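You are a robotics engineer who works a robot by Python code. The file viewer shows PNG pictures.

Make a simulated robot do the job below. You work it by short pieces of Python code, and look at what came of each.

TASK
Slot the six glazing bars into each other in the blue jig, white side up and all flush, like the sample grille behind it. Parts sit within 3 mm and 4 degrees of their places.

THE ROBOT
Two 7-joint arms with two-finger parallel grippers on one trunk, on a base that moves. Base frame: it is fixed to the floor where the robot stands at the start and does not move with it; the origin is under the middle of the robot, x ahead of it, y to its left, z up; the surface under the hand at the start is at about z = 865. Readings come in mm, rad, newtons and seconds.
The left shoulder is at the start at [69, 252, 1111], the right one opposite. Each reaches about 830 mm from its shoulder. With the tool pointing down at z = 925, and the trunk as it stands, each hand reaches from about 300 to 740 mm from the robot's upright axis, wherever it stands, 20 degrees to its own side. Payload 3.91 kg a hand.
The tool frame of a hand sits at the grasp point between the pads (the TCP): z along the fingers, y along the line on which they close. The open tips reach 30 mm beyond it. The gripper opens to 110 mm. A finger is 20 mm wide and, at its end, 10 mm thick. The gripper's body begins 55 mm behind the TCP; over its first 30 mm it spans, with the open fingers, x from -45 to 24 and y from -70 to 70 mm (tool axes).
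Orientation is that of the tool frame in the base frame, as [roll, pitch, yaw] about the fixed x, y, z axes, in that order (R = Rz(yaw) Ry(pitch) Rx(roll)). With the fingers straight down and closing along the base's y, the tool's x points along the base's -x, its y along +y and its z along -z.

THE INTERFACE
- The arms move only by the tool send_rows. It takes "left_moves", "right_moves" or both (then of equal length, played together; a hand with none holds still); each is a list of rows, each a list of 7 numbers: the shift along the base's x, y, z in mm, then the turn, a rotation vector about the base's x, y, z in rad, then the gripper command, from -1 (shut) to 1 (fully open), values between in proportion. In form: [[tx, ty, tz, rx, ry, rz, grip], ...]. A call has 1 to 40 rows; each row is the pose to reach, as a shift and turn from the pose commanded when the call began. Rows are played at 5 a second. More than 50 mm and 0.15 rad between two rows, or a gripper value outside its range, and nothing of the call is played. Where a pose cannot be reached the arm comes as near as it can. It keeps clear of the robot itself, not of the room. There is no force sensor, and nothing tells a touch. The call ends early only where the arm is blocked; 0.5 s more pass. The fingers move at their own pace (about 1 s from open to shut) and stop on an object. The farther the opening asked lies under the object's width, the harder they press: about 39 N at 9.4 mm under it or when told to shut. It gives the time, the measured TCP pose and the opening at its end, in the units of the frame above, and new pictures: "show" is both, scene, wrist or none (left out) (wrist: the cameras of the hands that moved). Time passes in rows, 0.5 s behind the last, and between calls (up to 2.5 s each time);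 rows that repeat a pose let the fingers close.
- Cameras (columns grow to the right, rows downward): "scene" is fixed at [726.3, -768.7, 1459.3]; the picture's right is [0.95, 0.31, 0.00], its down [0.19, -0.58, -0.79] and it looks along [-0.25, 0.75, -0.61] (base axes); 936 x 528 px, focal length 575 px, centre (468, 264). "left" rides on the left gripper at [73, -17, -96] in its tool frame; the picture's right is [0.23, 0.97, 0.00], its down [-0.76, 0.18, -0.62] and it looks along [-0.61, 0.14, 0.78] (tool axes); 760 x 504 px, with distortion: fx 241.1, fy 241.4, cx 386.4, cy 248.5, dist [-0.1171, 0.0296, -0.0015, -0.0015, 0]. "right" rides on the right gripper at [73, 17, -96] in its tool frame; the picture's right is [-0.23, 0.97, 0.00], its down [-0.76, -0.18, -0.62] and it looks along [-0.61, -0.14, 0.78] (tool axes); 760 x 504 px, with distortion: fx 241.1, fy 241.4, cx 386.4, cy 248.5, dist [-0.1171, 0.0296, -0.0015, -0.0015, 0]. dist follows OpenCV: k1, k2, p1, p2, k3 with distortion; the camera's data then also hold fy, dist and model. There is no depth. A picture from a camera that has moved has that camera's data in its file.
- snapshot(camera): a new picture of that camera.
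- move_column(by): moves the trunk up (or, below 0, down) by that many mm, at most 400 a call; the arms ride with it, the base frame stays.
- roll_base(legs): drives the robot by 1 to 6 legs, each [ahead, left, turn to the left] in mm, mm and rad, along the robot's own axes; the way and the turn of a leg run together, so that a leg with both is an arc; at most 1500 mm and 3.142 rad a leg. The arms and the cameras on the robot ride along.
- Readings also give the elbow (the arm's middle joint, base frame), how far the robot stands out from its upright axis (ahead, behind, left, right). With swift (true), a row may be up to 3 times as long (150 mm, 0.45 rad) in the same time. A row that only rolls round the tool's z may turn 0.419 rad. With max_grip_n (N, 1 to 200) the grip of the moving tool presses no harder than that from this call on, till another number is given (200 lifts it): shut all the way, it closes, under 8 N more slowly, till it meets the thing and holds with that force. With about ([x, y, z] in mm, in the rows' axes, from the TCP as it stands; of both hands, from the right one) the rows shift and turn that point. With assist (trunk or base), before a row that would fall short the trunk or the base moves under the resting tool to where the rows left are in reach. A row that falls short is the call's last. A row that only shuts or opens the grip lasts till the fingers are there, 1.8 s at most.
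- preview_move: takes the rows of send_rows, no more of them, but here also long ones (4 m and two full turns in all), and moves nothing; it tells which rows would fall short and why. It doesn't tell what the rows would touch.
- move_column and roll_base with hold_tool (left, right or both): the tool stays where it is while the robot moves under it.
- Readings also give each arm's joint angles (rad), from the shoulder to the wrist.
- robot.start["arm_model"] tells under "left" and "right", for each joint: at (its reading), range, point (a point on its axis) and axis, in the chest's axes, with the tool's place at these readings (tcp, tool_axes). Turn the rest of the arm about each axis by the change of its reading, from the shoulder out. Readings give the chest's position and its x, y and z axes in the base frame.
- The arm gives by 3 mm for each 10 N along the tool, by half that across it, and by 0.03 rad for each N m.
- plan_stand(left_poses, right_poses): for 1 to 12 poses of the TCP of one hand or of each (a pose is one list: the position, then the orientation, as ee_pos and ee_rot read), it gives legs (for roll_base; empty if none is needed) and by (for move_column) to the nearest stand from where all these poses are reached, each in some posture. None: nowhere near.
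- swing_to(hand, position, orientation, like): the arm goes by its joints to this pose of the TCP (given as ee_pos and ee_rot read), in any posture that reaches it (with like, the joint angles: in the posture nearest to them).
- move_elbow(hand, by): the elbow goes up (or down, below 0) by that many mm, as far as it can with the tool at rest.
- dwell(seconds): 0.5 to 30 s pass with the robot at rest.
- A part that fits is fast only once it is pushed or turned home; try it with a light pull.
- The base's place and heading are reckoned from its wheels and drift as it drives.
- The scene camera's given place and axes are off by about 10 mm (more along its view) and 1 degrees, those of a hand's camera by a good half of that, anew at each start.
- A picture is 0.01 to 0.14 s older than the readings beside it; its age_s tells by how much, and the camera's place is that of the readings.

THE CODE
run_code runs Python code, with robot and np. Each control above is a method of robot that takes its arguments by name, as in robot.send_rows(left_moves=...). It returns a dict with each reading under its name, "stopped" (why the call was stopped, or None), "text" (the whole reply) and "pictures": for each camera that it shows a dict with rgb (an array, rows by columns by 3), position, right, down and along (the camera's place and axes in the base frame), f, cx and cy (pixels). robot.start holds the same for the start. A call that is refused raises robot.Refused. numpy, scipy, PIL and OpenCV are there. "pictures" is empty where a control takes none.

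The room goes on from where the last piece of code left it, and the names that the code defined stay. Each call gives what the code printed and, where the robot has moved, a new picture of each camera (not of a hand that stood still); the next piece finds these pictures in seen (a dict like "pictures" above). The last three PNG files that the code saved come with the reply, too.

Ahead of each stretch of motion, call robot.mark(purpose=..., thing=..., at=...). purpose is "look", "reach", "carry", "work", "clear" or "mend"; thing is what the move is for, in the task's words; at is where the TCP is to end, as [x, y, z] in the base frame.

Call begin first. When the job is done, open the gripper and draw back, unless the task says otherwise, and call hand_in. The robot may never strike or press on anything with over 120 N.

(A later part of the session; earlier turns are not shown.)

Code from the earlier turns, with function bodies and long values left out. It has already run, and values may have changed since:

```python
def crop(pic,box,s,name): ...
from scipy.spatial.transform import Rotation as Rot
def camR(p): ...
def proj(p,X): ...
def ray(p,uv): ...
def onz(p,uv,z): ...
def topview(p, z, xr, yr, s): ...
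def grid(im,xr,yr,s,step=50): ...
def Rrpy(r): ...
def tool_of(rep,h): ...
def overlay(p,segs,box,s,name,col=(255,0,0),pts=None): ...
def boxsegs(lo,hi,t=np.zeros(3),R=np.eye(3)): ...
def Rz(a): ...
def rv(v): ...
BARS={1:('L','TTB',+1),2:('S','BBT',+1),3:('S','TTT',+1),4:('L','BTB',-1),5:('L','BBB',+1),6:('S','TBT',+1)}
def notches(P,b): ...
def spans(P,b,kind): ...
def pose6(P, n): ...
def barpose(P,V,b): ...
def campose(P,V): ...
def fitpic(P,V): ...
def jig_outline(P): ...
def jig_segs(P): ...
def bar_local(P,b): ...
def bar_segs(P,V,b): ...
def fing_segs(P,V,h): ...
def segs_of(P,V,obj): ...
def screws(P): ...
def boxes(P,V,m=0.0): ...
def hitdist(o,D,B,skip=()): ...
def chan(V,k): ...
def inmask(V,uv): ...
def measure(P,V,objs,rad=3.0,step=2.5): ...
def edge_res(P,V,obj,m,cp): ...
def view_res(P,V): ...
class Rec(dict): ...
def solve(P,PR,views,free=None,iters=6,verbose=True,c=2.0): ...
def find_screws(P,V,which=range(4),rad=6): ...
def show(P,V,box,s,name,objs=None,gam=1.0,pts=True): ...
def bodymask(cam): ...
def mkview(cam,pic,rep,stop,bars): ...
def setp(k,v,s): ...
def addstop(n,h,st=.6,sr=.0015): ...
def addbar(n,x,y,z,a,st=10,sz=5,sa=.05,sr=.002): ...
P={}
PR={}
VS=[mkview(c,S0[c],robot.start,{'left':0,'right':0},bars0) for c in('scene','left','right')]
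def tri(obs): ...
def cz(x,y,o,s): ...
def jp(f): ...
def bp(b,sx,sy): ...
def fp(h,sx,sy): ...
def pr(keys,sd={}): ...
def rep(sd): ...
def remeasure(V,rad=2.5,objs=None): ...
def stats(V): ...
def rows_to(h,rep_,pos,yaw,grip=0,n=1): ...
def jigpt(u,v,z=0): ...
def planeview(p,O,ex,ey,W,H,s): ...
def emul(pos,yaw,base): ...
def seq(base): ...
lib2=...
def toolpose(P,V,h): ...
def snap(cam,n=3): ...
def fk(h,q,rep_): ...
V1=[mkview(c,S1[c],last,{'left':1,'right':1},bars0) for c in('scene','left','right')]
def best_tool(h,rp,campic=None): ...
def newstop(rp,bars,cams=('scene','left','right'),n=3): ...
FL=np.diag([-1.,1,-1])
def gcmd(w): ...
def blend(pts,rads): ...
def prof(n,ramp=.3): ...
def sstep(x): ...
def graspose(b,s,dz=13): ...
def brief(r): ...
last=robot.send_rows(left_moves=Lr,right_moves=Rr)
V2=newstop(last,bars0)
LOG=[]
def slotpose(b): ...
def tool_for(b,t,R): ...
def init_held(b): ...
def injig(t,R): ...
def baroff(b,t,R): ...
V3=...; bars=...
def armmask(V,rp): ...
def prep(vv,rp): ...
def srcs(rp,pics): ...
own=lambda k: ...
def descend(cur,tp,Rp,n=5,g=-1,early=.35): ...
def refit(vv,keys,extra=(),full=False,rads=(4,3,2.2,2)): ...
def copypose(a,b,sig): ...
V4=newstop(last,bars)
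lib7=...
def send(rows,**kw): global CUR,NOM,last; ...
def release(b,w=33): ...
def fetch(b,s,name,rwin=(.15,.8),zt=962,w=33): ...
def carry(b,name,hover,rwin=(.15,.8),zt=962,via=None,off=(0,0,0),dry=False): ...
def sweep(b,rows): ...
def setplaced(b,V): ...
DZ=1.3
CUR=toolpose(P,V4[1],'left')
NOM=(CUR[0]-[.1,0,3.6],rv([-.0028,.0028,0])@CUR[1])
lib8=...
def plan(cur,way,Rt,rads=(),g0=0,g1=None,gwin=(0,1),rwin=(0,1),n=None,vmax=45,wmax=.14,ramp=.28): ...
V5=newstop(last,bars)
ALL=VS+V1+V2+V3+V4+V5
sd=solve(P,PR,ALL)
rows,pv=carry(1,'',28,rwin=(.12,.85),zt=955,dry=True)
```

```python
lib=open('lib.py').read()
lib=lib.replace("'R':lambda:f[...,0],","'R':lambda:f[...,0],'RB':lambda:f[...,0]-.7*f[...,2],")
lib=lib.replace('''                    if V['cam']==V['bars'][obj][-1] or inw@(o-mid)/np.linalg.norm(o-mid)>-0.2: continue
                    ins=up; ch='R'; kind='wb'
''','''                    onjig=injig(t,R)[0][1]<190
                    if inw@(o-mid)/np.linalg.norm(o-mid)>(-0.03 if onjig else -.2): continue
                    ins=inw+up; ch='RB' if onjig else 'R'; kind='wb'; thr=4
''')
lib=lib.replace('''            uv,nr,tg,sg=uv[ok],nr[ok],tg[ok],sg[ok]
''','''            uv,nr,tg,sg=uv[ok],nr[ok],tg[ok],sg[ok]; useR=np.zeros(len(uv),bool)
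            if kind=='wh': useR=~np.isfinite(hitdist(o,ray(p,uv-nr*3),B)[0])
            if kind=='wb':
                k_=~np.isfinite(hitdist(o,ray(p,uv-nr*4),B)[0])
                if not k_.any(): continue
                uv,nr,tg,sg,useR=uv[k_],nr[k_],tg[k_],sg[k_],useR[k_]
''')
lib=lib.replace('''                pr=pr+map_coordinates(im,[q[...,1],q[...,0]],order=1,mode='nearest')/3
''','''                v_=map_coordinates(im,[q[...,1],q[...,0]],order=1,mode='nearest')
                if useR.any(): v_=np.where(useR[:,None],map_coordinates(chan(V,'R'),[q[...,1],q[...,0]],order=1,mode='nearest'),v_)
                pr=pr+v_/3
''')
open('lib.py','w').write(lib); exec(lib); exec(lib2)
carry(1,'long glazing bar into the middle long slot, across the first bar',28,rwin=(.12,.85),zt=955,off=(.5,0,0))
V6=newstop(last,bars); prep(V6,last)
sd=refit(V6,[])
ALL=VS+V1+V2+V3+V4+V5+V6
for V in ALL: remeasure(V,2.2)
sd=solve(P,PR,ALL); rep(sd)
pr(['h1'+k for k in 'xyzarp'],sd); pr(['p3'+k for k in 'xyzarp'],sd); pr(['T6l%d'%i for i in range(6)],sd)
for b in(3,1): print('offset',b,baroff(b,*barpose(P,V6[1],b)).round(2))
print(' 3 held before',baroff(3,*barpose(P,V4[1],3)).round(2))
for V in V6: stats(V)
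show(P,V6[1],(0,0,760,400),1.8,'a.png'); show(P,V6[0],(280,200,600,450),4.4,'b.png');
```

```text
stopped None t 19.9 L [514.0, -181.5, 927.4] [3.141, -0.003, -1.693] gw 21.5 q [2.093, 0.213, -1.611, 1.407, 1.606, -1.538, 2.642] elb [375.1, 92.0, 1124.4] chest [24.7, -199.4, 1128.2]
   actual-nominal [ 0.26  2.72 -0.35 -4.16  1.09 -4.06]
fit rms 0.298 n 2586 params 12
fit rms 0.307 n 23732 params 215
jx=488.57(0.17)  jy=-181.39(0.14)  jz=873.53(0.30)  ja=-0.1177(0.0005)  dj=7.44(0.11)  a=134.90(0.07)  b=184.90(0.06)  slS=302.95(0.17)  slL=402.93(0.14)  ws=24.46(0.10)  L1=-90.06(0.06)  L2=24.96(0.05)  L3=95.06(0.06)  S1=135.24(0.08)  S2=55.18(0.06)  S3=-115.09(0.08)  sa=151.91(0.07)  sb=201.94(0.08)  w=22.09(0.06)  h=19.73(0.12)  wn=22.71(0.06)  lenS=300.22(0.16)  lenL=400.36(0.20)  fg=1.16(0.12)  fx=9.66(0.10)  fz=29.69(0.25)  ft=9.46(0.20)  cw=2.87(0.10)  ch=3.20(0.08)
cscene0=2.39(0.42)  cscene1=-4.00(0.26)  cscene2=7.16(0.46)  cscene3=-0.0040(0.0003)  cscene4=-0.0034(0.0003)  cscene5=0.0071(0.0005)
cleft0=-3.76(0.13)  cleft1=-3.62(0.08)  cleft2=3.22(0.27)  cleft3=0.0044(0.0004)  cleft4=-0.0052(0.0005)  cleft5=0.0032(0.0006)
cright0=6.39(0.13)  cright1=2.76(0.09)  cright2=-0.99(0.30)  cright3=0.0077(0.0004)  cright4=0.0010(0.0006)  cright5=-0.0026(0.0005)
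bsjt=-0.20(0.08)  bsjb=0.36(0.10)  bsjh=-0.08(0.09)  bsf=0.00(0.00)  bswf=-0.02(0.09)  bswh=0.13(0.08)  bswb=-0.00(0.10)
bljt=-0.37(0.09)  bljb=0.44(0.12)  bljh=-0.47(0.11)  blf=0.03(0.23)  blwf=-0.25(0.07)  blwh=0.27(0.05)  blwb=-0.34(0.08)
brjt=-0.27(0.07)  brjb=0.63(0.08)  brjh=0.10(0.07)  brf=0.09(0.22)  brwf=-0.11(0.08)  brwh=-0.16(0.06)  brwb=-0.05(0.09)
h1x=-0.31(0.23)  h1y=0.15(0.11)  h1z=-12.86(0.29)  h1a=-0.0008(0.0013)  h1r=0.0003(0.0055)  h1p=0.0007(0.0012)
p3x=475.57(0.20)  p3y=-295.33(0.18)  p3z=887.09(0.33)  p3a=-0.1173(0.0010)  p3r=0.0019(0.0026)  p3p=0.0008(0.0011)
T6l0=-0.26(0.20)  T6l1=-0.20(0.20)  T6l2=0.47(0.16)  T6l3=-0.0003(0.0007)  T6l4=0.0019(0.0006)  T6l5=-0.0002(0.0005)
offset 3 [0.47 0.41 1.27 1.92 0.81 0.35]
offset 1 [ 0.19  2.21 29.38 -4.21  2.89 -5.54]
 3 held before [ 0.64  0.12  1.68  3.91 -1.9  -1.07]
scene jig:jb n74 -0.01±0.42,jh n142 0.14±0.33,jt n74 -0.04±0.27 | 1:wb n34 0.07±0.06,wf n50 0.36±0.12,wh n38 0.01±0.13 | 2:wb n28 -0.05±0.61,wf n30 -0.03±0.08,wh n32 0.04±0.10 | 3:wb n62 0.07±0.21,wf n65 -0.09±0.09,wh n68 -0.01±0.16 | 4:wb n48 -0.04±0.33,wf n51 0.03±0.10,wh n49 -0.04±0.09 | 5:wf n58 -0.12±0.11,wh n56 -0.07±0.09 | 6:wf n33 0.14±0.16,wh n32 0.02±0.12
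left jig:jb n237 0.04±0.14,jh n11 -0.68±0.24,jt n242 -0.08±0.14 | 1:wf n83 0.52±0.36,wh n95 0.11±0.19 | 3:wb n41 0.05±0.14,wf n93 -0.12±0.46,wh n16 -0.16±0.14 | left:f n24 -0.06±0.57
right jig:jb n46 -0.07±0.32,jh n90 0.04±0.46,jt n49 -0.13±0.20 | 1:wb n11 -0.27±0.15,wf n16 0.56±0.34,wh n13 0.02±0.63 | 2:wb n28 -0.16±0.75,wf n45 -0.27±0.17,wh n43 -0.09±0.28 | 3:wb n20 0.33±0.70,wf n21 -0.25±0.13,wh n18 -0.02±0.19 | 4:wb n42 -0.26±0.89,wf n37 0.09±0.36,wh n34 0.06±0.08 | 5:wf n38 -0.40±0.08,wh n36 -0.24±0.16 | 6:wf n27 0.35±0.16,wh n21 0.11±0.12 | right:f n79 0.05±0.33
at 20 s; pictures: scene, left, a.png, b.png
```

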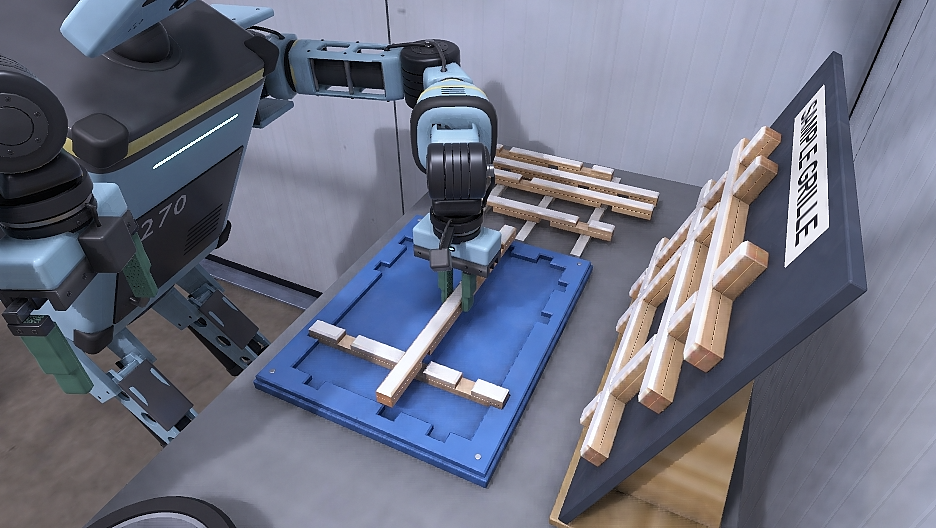

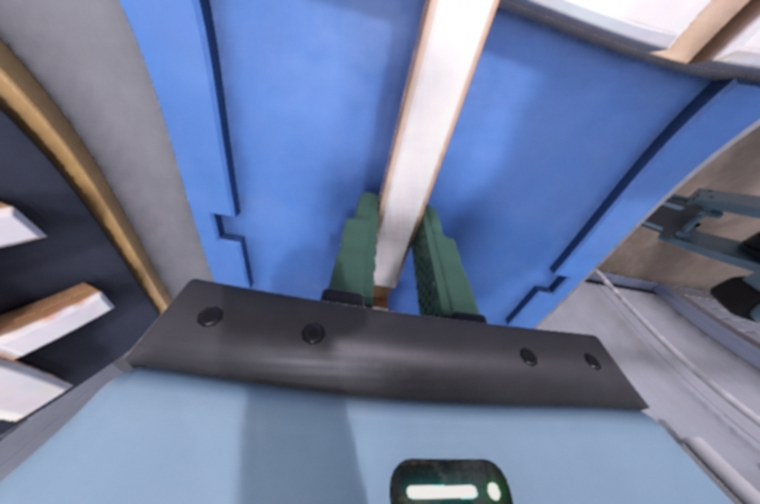

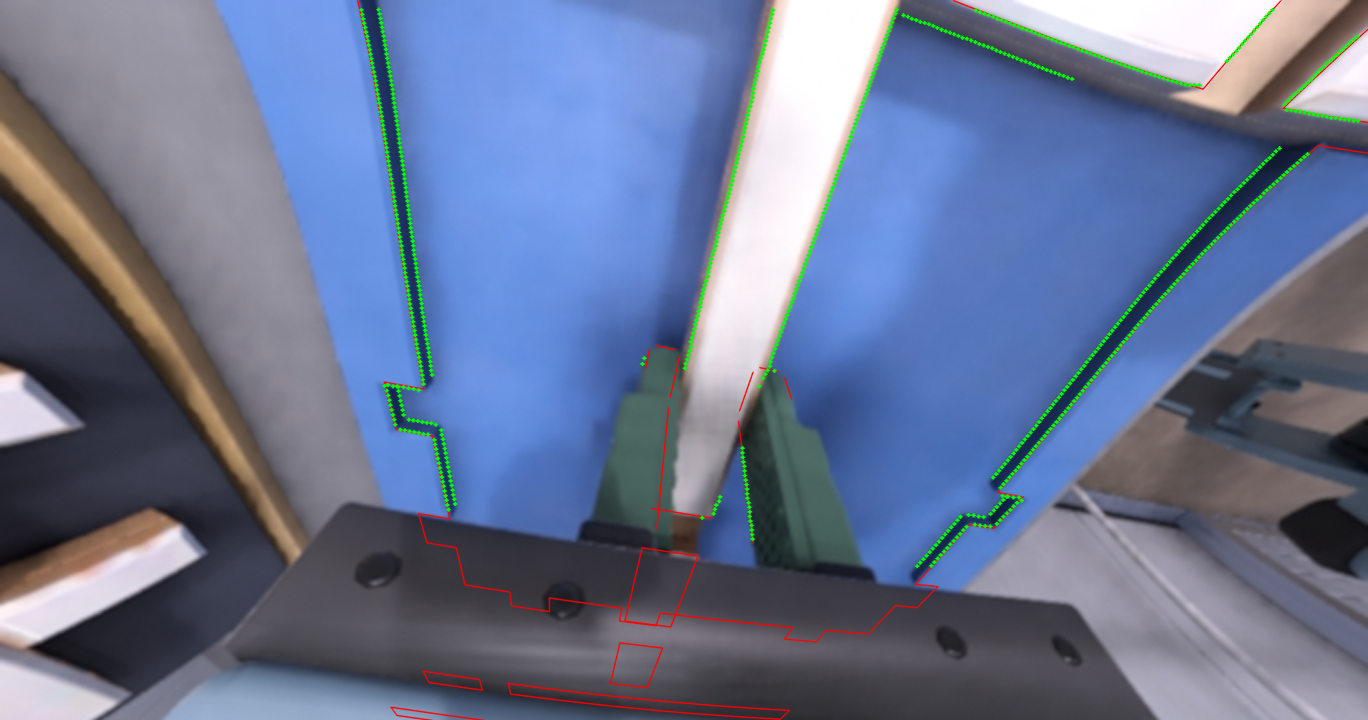

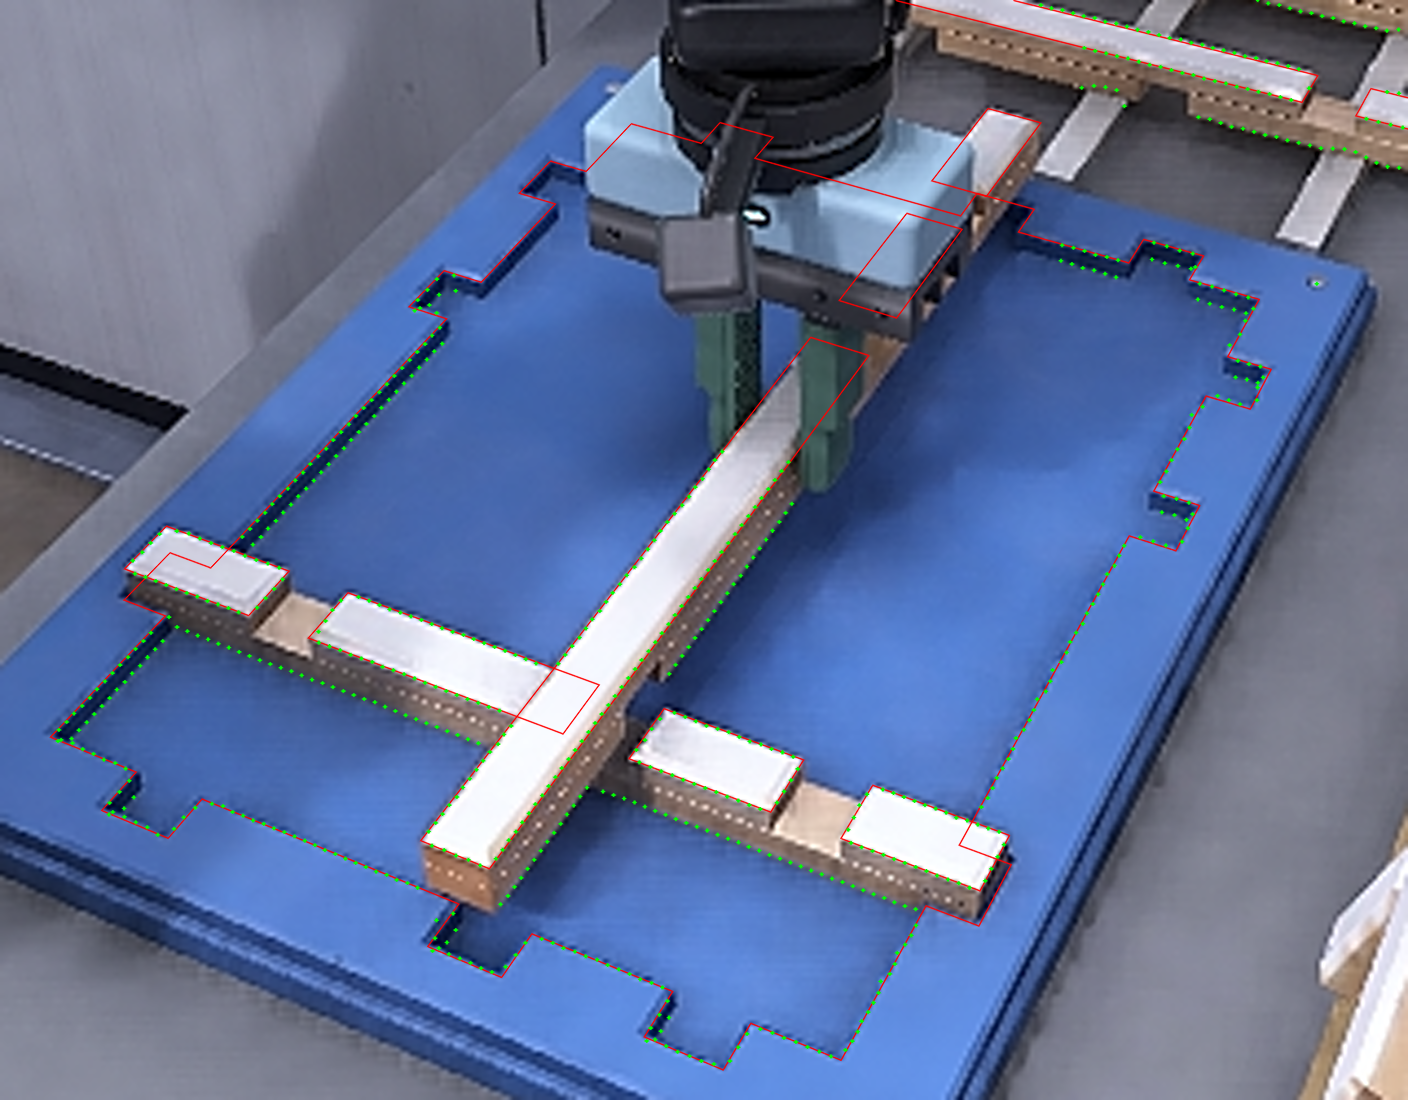

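```python
def correct(b,V,goal,z,gain=(1,1,.6,1),n=4,early=.5):
    # goal: (u,v,yaw) offset wanted; z: height offset wanted
    o=baroff(b,*barpose(P,V,b)); Rj=pose6(P,'j')[1]; tb=barpose(P,V,b)[0]; tt=toolpose(P,V,'left')[0]
    w=Rj@np.array([-o[3]*gain[2],-o[4]*gain[2],(goal[2]*1000-o[5])*gain[3]])/1000
    d=Rj@np.array([(goal[0]-o[0])*gain[0],(goal[1]-o[1])*gain[1],z-o[2]])-np.cross(w,tb-tt)
    print('   shift',d.round(2),'turn',(w*1000).round(1))
    return descend((np.zeros(3),np.eye(3)),d,rv(w),n=n,early=early)
def look(b,keys=(),others=(),box=(280,200,600,450)):
    global VV,ALL
    VV=newstop(last,bars); prep(VV,last); sd=refit(VV,keys,rads=(3.5,2.5,2)); k=VV[0]['stop']['left']
    for q in keys: pr([q+x for x in 'xyzarp'],sd)
    pr(['T%dl%d'%(k,i) for i in range(6)],sd)
    for q in list(others)+[b]: print('offset',q,baroff(q,*barpose(P,VV[1],q)).round(2))
    show(P,VV[1],(0,0,760,400),1.8,'a.png'); show(P,VV[0],box,1400/(box[2]-box[0]),'b.png',objs=[],pts=False)
    return VV
rows=correct(1,V6[1],(.5,.4,0),16,gain=(1,.8,.6,.8))
send(rows)
V7=look(1,others=[3])
```

```text
shift [  0.11  -1.51 -13.38] turn [ 2.3 -2.   4.4]
stopped None t 21.0 L [515.1, -184.0, 915.3] [-3.141, 0.004, -1.688] gw 21.5 q [2.072, 0.201, -1.623, 1.4, 1.585, -1.524, 2.651] elb [376.1, 86.0, 1119.8] chest [24.7, -199.3, 1128.1]
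   actual-nominal [ 0.44  1.41  0.11  0.23  1.28 -4.04]
fit rms 0.265 n 2547 params 12
T7l0=-0.64(0.08)  T7l1=-0.21(0.06)  T7l2=-0.17(0.04)  T7l3=-0.0003(0.0005)  T7l4=0.0010(0.0005)  T7l5=0.0000(0.0004)
offset 3 [0.47 0.41 1.27 1.92 0.81 0.35]
offset 1 [ 0.63 -0.26 15.62  2.28  0.36 -0.06]
at 21 s; pictures: scene, left, a.png, b.png
```

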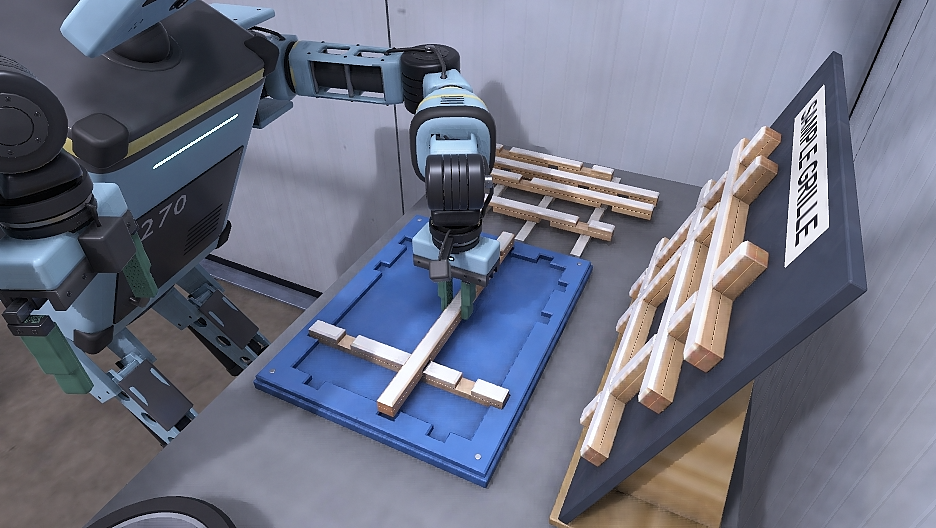

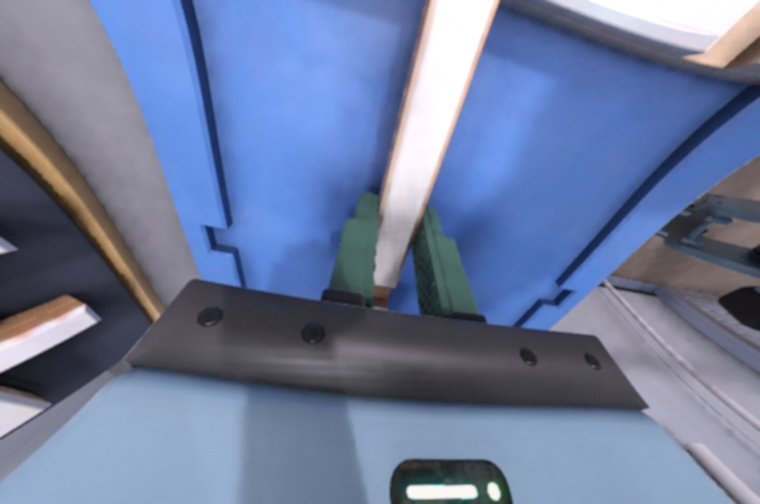

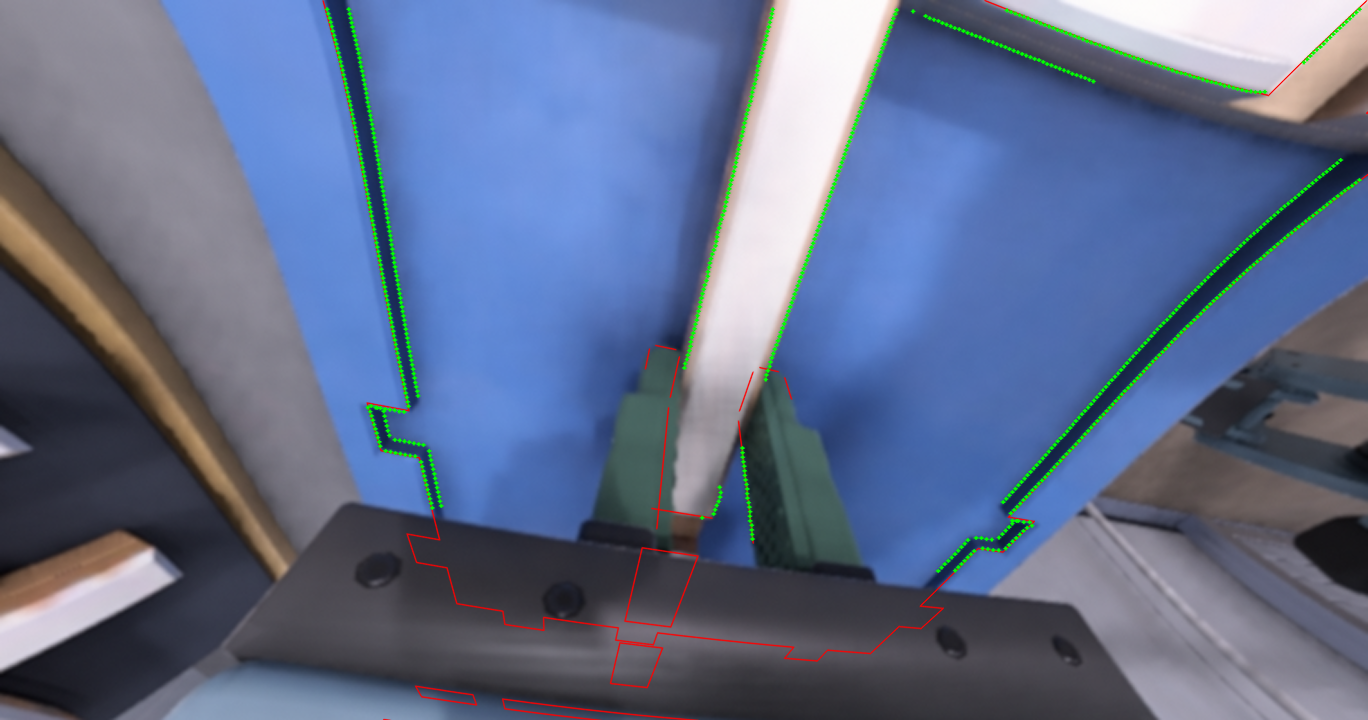

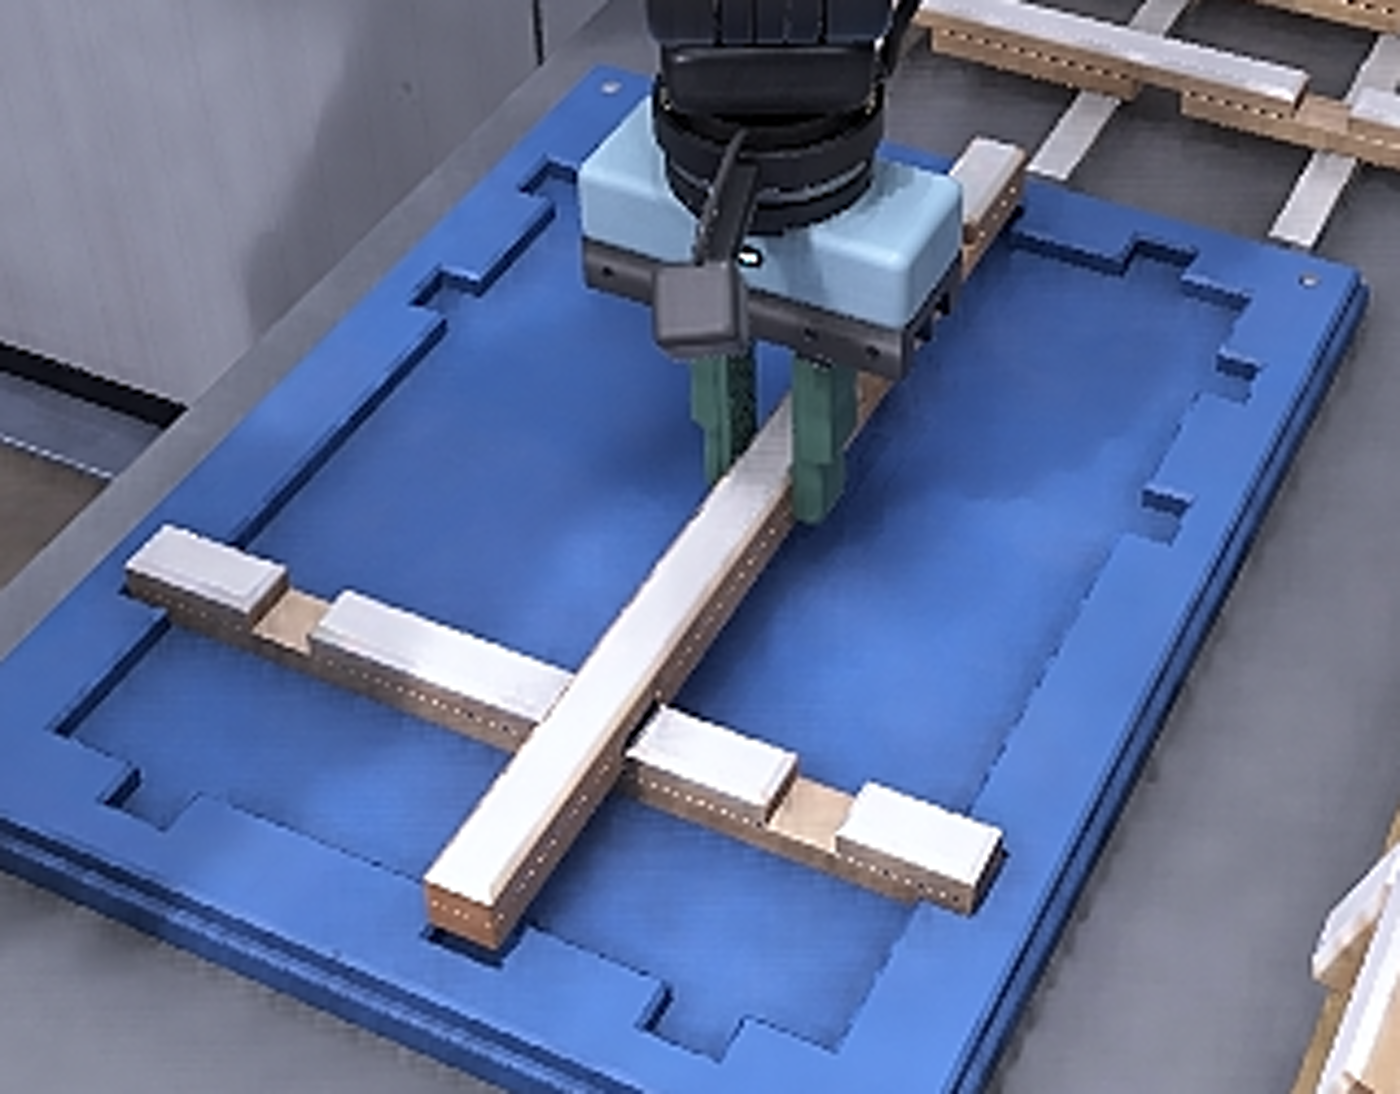

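```python
rows=correct(1,V7[1],(.55,.3,0),-.5,gain=(1,1,.3,1),n=5,early=.2)
robot.mark(purpose='work',thing='long glazing bar, pressed home in its notch',at=(CUR[0]-[0,0,14]).round(1).tolist())
send(rows)
copypose('h1','g1',(.25,.15,.4,.002,.003,.004)); bars[1]=('g1','left')
copypose('p3','q3',(.7,.7,.1,.004,.001,.001)); bars[3]=('q3',)
V8=look(1,keys=['g1','q3'],others=[3])
```

```text
shift [ -0.01   0.58 -16.12] turn [-0.7 -0.   0.1]
stopped None t 22.2 L [514.9, -183.7, 900.0] [-3.141, 0.004, -1.688] gw 21.5 q [2.047, 0.202, -1.632, 1.398, 1.564, -1.506, 2.651] elb [372.7, 91.4, 1109.2] chest [24.6, -199.3, 1128.2]
   actual-nominal [ 0.35  1.39  1.27  0.82  1.44 -3.52]
fit rms 0.272 n 2438 params 24
g1x=-0.29(0.21)  g1y=0.10(0.09)  g1z=-12.74(0.22)  g1a=-0.0008(0.0011)  g1r=0.0010(0.0030)  g1p=0.0029(0.0019)
q3x=475.48(0.16)  q3y=-295.37(0.09)  q3z=887.1063(0.0844)  q3a=-0.1174(0.0010)  q3r=0.0017(0.0010)  q3p=0.0008(0.0009)
T8l0=-0.64(0.09)  T8l1=-0.33(0.10)  T8l2=0.44(0.05)  T8l3=-0.0005(0.0006)  T8l4=0.0003(0.0005)  T8l5=0.0001(0.0005)
offset 3 [0.39 0.36 1.29 1.7  0.76 0.3 ]
offset 1 [0.54 0.34 1.51 0.21 1.36 0.08]
at 22 s; pictures: scene, left, a.png, b.png
```

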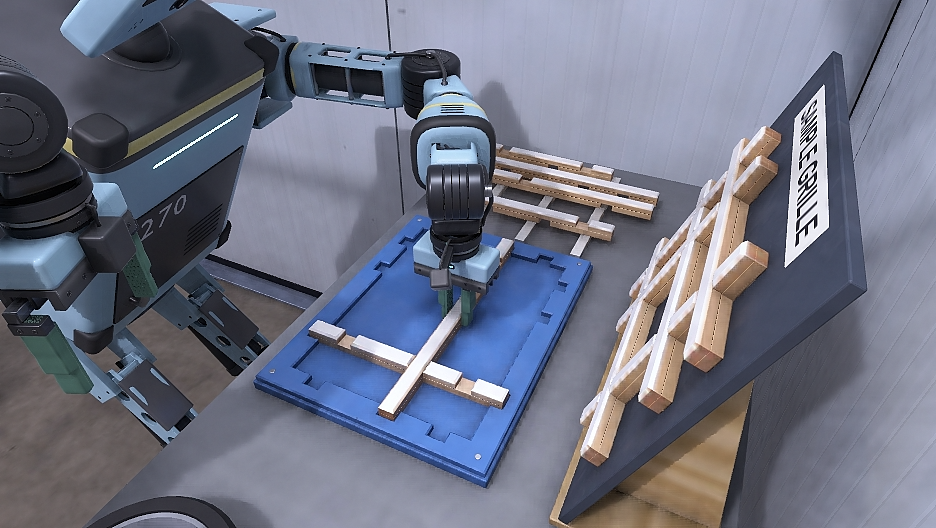

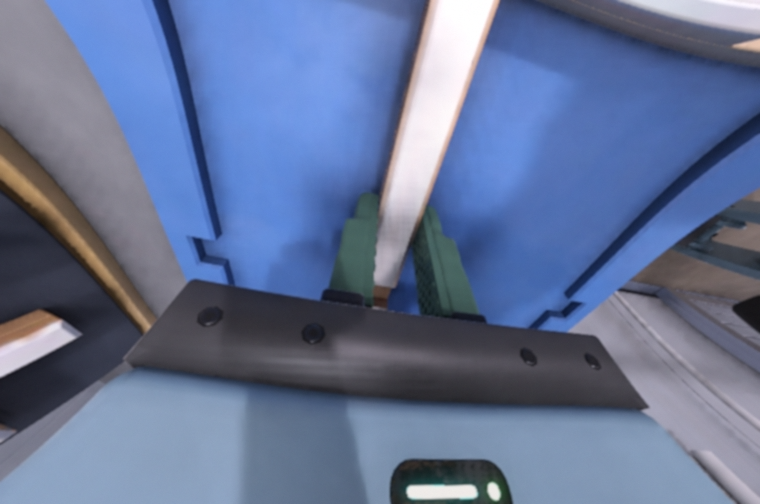

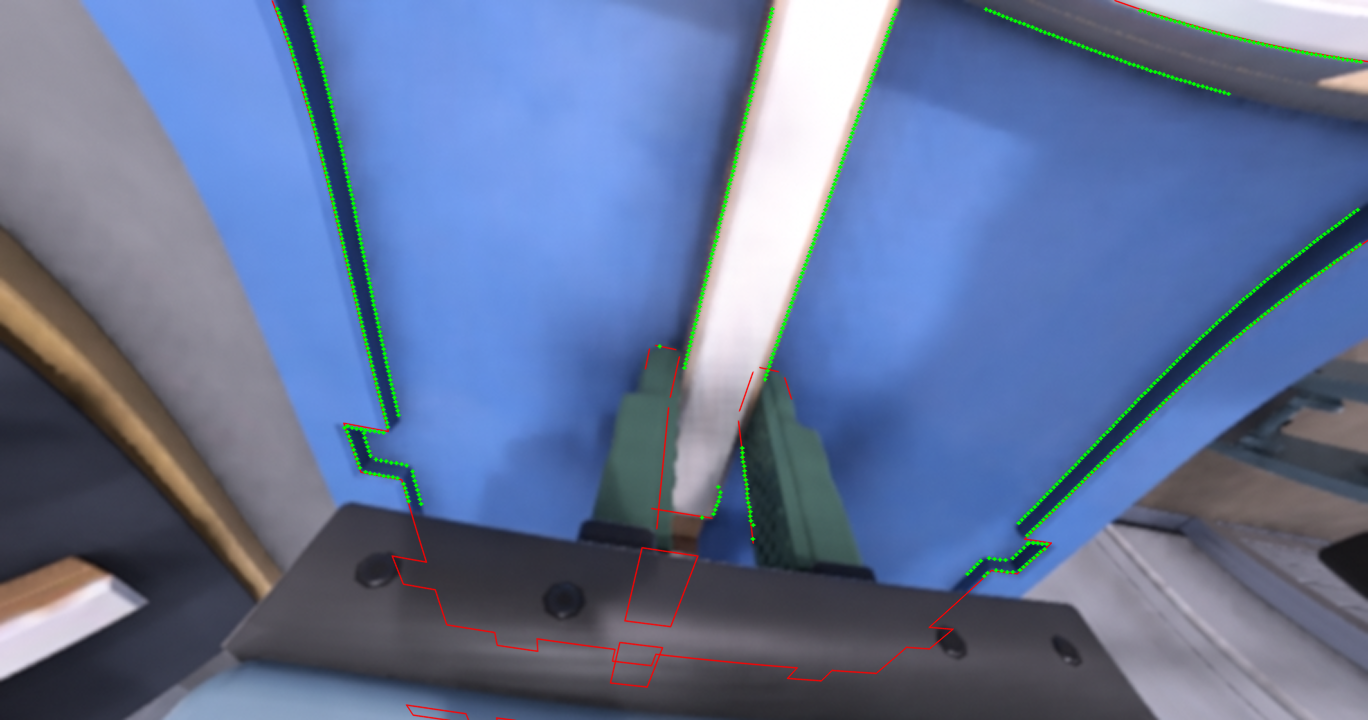

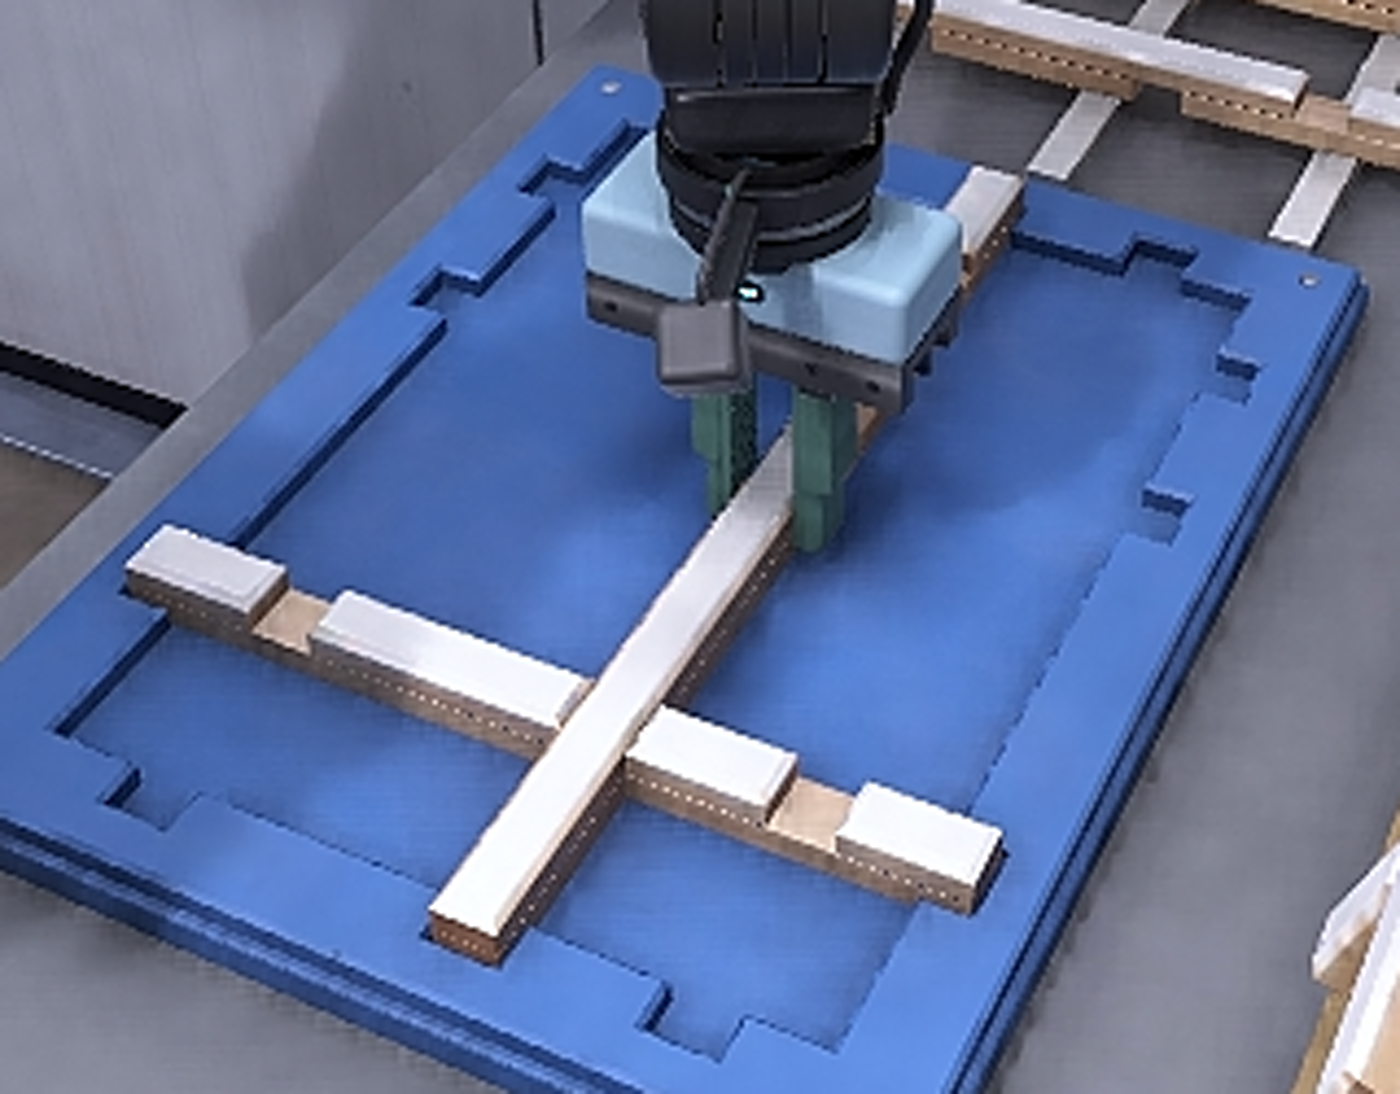

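```python
ALL=ALL+V7+V8
release(1); setplaced(1,V8[1]); setplaced(3,V8[1])
for b in(1,3):
    for k,s in zip('xyzarp',(.4,.4,.2,.002,.002,.001)): PR['p%d%s'%(b,k)]=(P['p%d%s'%(b,k)],s)
NOM=(NOM[0]+[.3,1.3,0],NOM[1])
fetch(6,-8,'short glazing bar with its middle notch underneath',rwin=(.12,.8),zt=958)
carry(6,'short glazing bar into the left-hand short slot',28,zt=955,off=(.5,.3,0))
bars[6]=('h6','left')
V9=look(6,keys=['h6','p1','p3'],others=[3,1])
```

```text
stopped None t 22.8 L [514.2, -183.2, 897.7] [-3.141, 0.004, -1.688] gw 32.6 q [2.046, 0.202, -1.634, 1.398, 1.562, -1.504, 2.651] elb [376.9, 89.7, 1108.1] chest [24.6, -199.3, 1128.1]
   actual-nominal [ 0.02  1.75 -0.58  1.1   1.09 -3.58]
stopped None t 27.9 L [519.1, 340.5, 897.6] [-3.14, 0.0, 3.01] gw 21.5 q [2.054, 1.133, -1.625, 1.23, 1.59, -1.503, -0.033] elb [211.0, 340.4, 1111.2] chest [25.0, -197.6, 1122.7]
   actual-nominal [-0.09  1.21  0.88 -1.92  0.94 -1.3 ]
   bar in hand before closing [  8.25  -1.15 -13.87] [ 0.002 -0.001  0.001]
stopped None t 31.5 L [498.6, -45.3, 931.5] [3.136, 0.002, 3.022] gw 21.5 q [2.105, 0.6, -1.599, 1.712, 1.593, -1.56, 0.991] elb [331.3, 217.0, 1123.6] chest [25.7, -198.7, 1125.0]
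   actual-nominal [ 1.7   0.83  2.57  4.73 -3.66 -2.1 ]
fit rms 0.284 n 3303 params 30
h6x=7.98(0.04)  h6y=0.42(0.12)  h6z=-14.37(0.16)  h6a=0.0003(0.0015)  h6r=-0.0011(0.0056)  h6p=-0.0003(0.0017)
p1x=513.59(0.08)  p1y=-183.80(0.10)  p1z=887.26(0.10)  p1a=1.4553(0.0007)  p1r=-0.0001(0.0020)  p1p=0.0001(0.0007)
p3x=475.60(0.12)  p3y=-295.19(0.09)  p3z=887.00(0.08)  p3a=-0.1182(0.0009)  p3r=0.0006(0.0019)  p3p=-0.0006(0.0007)
T9l0=-0.98(0.06)  T9l1=0.46(0.06)  T9l2=0.16(0.05)  T9l3=-0.0018(0.0002)  T9l4=0.0005(0.0006)  T9l5=0.0001(0.0003)
offset 3 [ 0.48  0.55  1.18  0.64 -0.56 -0.56]
offset 1 [ 0.17  0.54  1.44 -0.11 -0.08  2.14]
offset 6 [ 0.93  1.88 30.95  1.97 -2.81 -1.49]
at 32 s; pictures: scene, left, a.png, b.png
```

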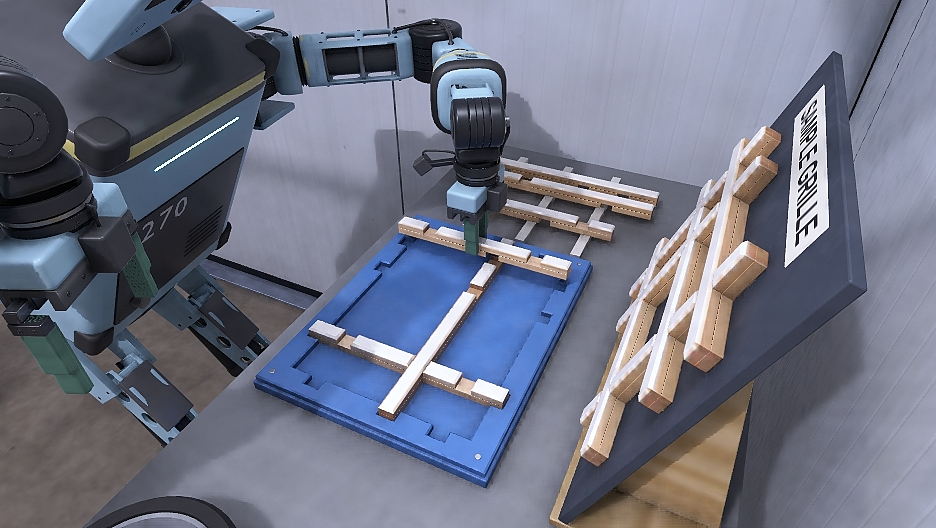

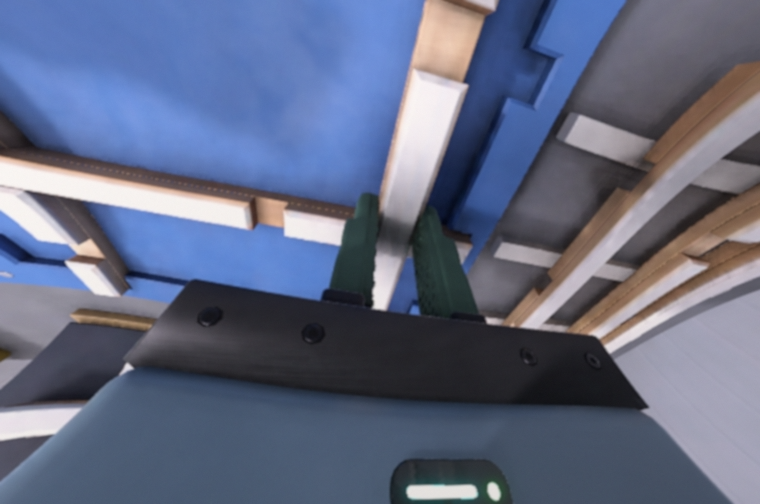

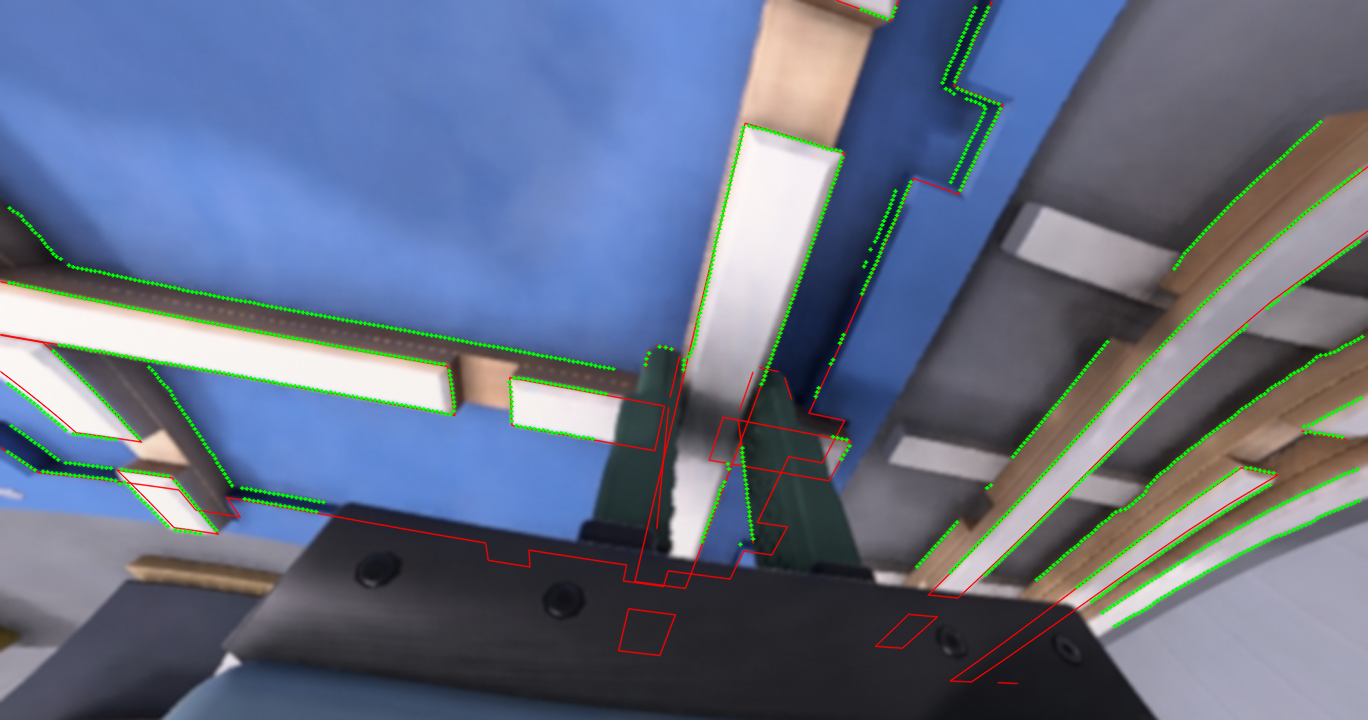

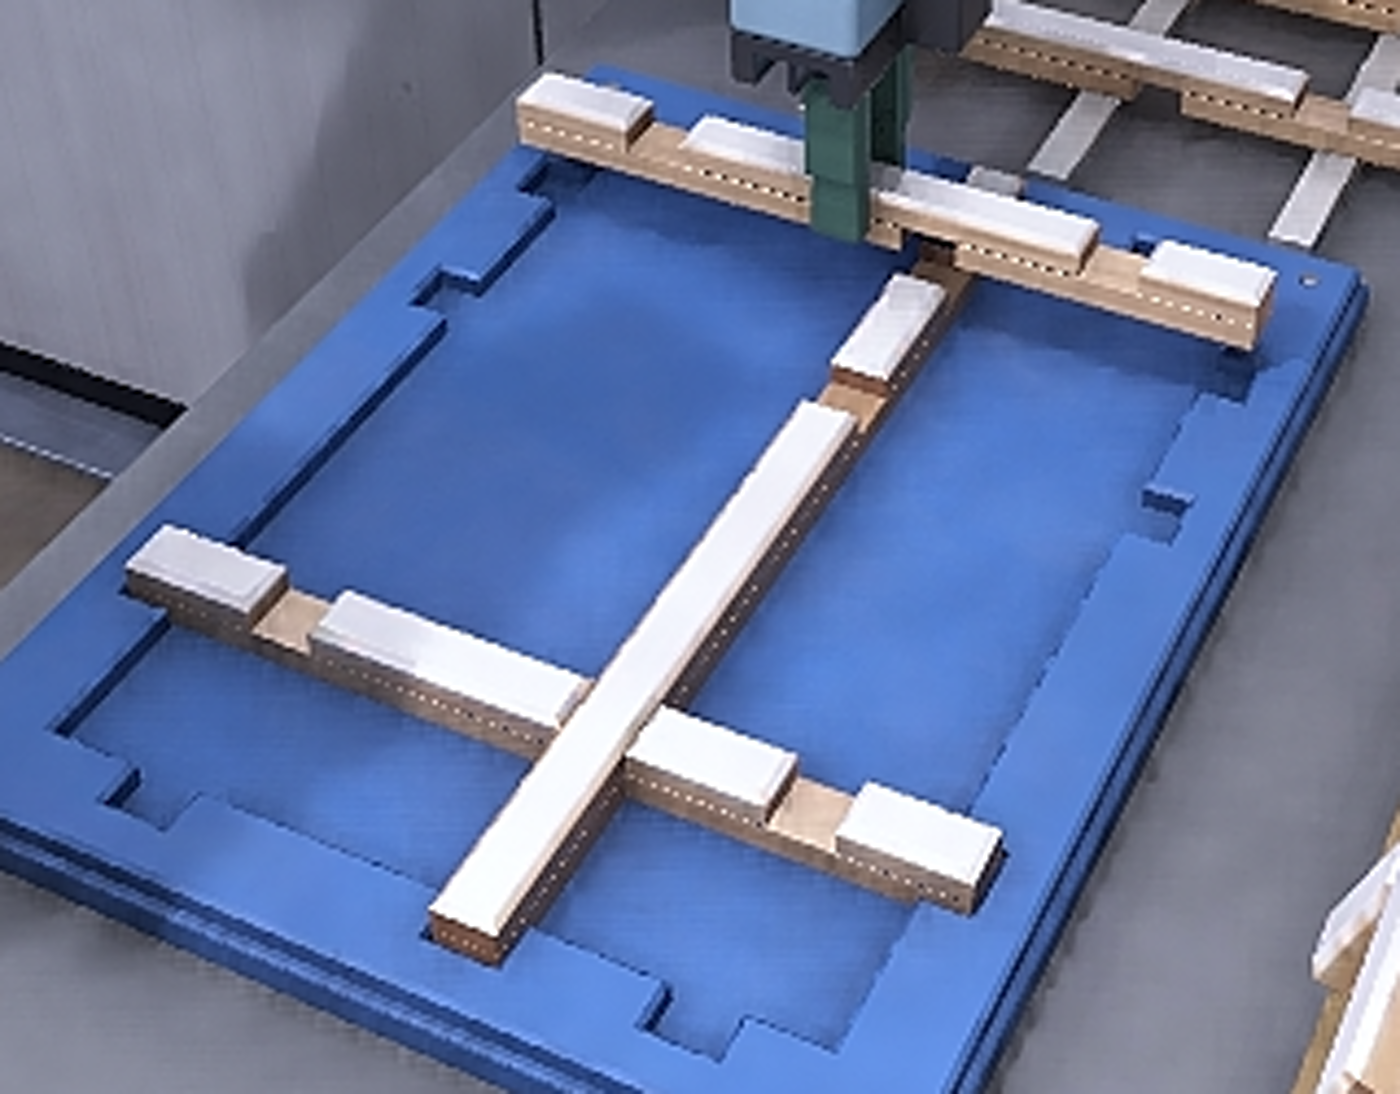

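```python
ALL=ALL+V9
sd=solve(P,PR,ALL); rep(sd)
def offs(V,bs):
    for q in bs: print('offset',q,baroff(q,*barpose(P,V,q)).round(2))
def cross(V,q,pos):
    # (u,v) offset of bar q at the place pos along it
    o=baroff(q,*barpose(P,V,q))
    return np.array([o[0]-o[5]*pos/1000,o[1]]) if BARS[q][0]=='L' else np.array([o[0],o[1]+o[5]*pos/1000])
offs(V9[1],(3,1,6)); c=cross(V9[1],1,135); print(c)
goal=(c[0]+.1,c[1],0)
rows=correct(6,V9[1],goal,16,gain=(.85,.85,.5,.8))
send(rows)
V10=look(6,others=[3,1])
```

```text
fit rms 0.297 n 32020 params 275
jx=488.73(0.12)  jy=-181.43(0.11)  jz=873.67(0.13)  ja=-0.1181(0.0004)  dj=7.52(0.09)  a=134.84(0.06)  b=184.87(0.06)  slS=302.91(0.15)  slL=402.86(0.13)  ws=24.31(0.09)  L1=-90.06(0.05)  L2=24.98(0.05)  L3=95.10(0.06)  S1=135.28(0.07)  S2=55.24(0.05)  S3=-115.09(0.08)  sa=151.94(0.07)  sb=201.98(0.07)  w=22.02(0.05)  h=19.77(0.10)  wn=22.77(0.05)  lenS=300.26(0.15)  lenL=400.52(0.18)  fg=1.18(0.10)  fx=9.67(0.09)  fz=29.69(0.20)  ft=9.40(0.19)  cw=2.82(0.09)  ch=3.18(0.08)
cscene0=2.60(0.35)  cscene1=-4.23(0.22)  cscene2=7.23(0.33)  cscene3=-0.0038(0.0003)  cscene4=-0.0031(0.0003)  cscene5=0.0069(0.0004)
cleft0=-3.77(0.11)  cleft1=-3.59(0.07)  cleft2=3.15(0.15)  cleft3=0.0043(0.0004)  cleft4=-0.0049(0.0005)  cleft5=0.0035(0.0005)
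cright0=6.35(0.11)  cright1=2.80(0.08)  cright2=-1.00(0.20)  cright3=0.0077(0.0004)  cright4=0.0011(0.0005)  cright5=-0.0022(0.0004)
bsjt=-0.13(0.08)  bsjb=0.24(0.09)  bsjh=-0.07(0.08)  bsf=0.00(0.00)  bswf=0.05(0.08)  bswh=0.03(0.07)  bswb=0.12(0.09)
bljt=-0.51(0.08)  bljb=0.51(0.10)  bljh=-0.38(0.10)  blf=0.01(0.21)  blwf=-0.30(0.07)  blwh=0.23(0.04)  blwb=-0.32(0.08)
brjt=-0.28(0.07)  brjb=0.57(0.08)  brjh=0.14(0.06)  brf=0.07(0.20)  brwf=-0.09(0.07)  brwh=-0.20(0.06)  brwb=-0.00(0.07)
offset 3 [0.45 0.45 1.16 1.78 0.23 0.1 ]
offset 1 [ 0.2   0.43  1.39  0.01 -0.12  2.18]
offset 6 [ 0.99  1.73 30.98  2.   -3.05 -1.7 ]
[-0.099  0.428]
   shift [ -0.95  -1.   -14.97] turn [-0.8  1.6  1.4]
stopped None t 32.6 L [496.0, -45.0, 915.0] [3.136, 0.002, 3.022] gw 21.5 q [2.077, 0.602, -1.609, 1.721, 1.567, -1.538, 1.0] elb [334.3, 214.5, 1114.6] chest [25.7, -198.7, 1125.0]
   actual-nominal [ 0.15  1.78  1.18  5.5  -4.98 -2.98]
fit rms 0.274 n 3138 params 12
T10l0=-0.19(0.04)  T10l1=-0.65(0.05)  T10l2=-0.26(0.04)  T10l3=-0.0006(0.0002)  T10l4=0.0001(0.0004)  T10l5=-0.0001(0.0002)
offset 3 [0.45 0.45 1.16 1.78 0.23 0.1 ]
offset 1 [ 0.2   0.43  1.39  0.01 -0.12  2.18]
offset 6 [-1.15  0.82 14.5   2.91 -3.1  -1.92]
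at 33 s; pictures: scene, left, a.png, b.png
```

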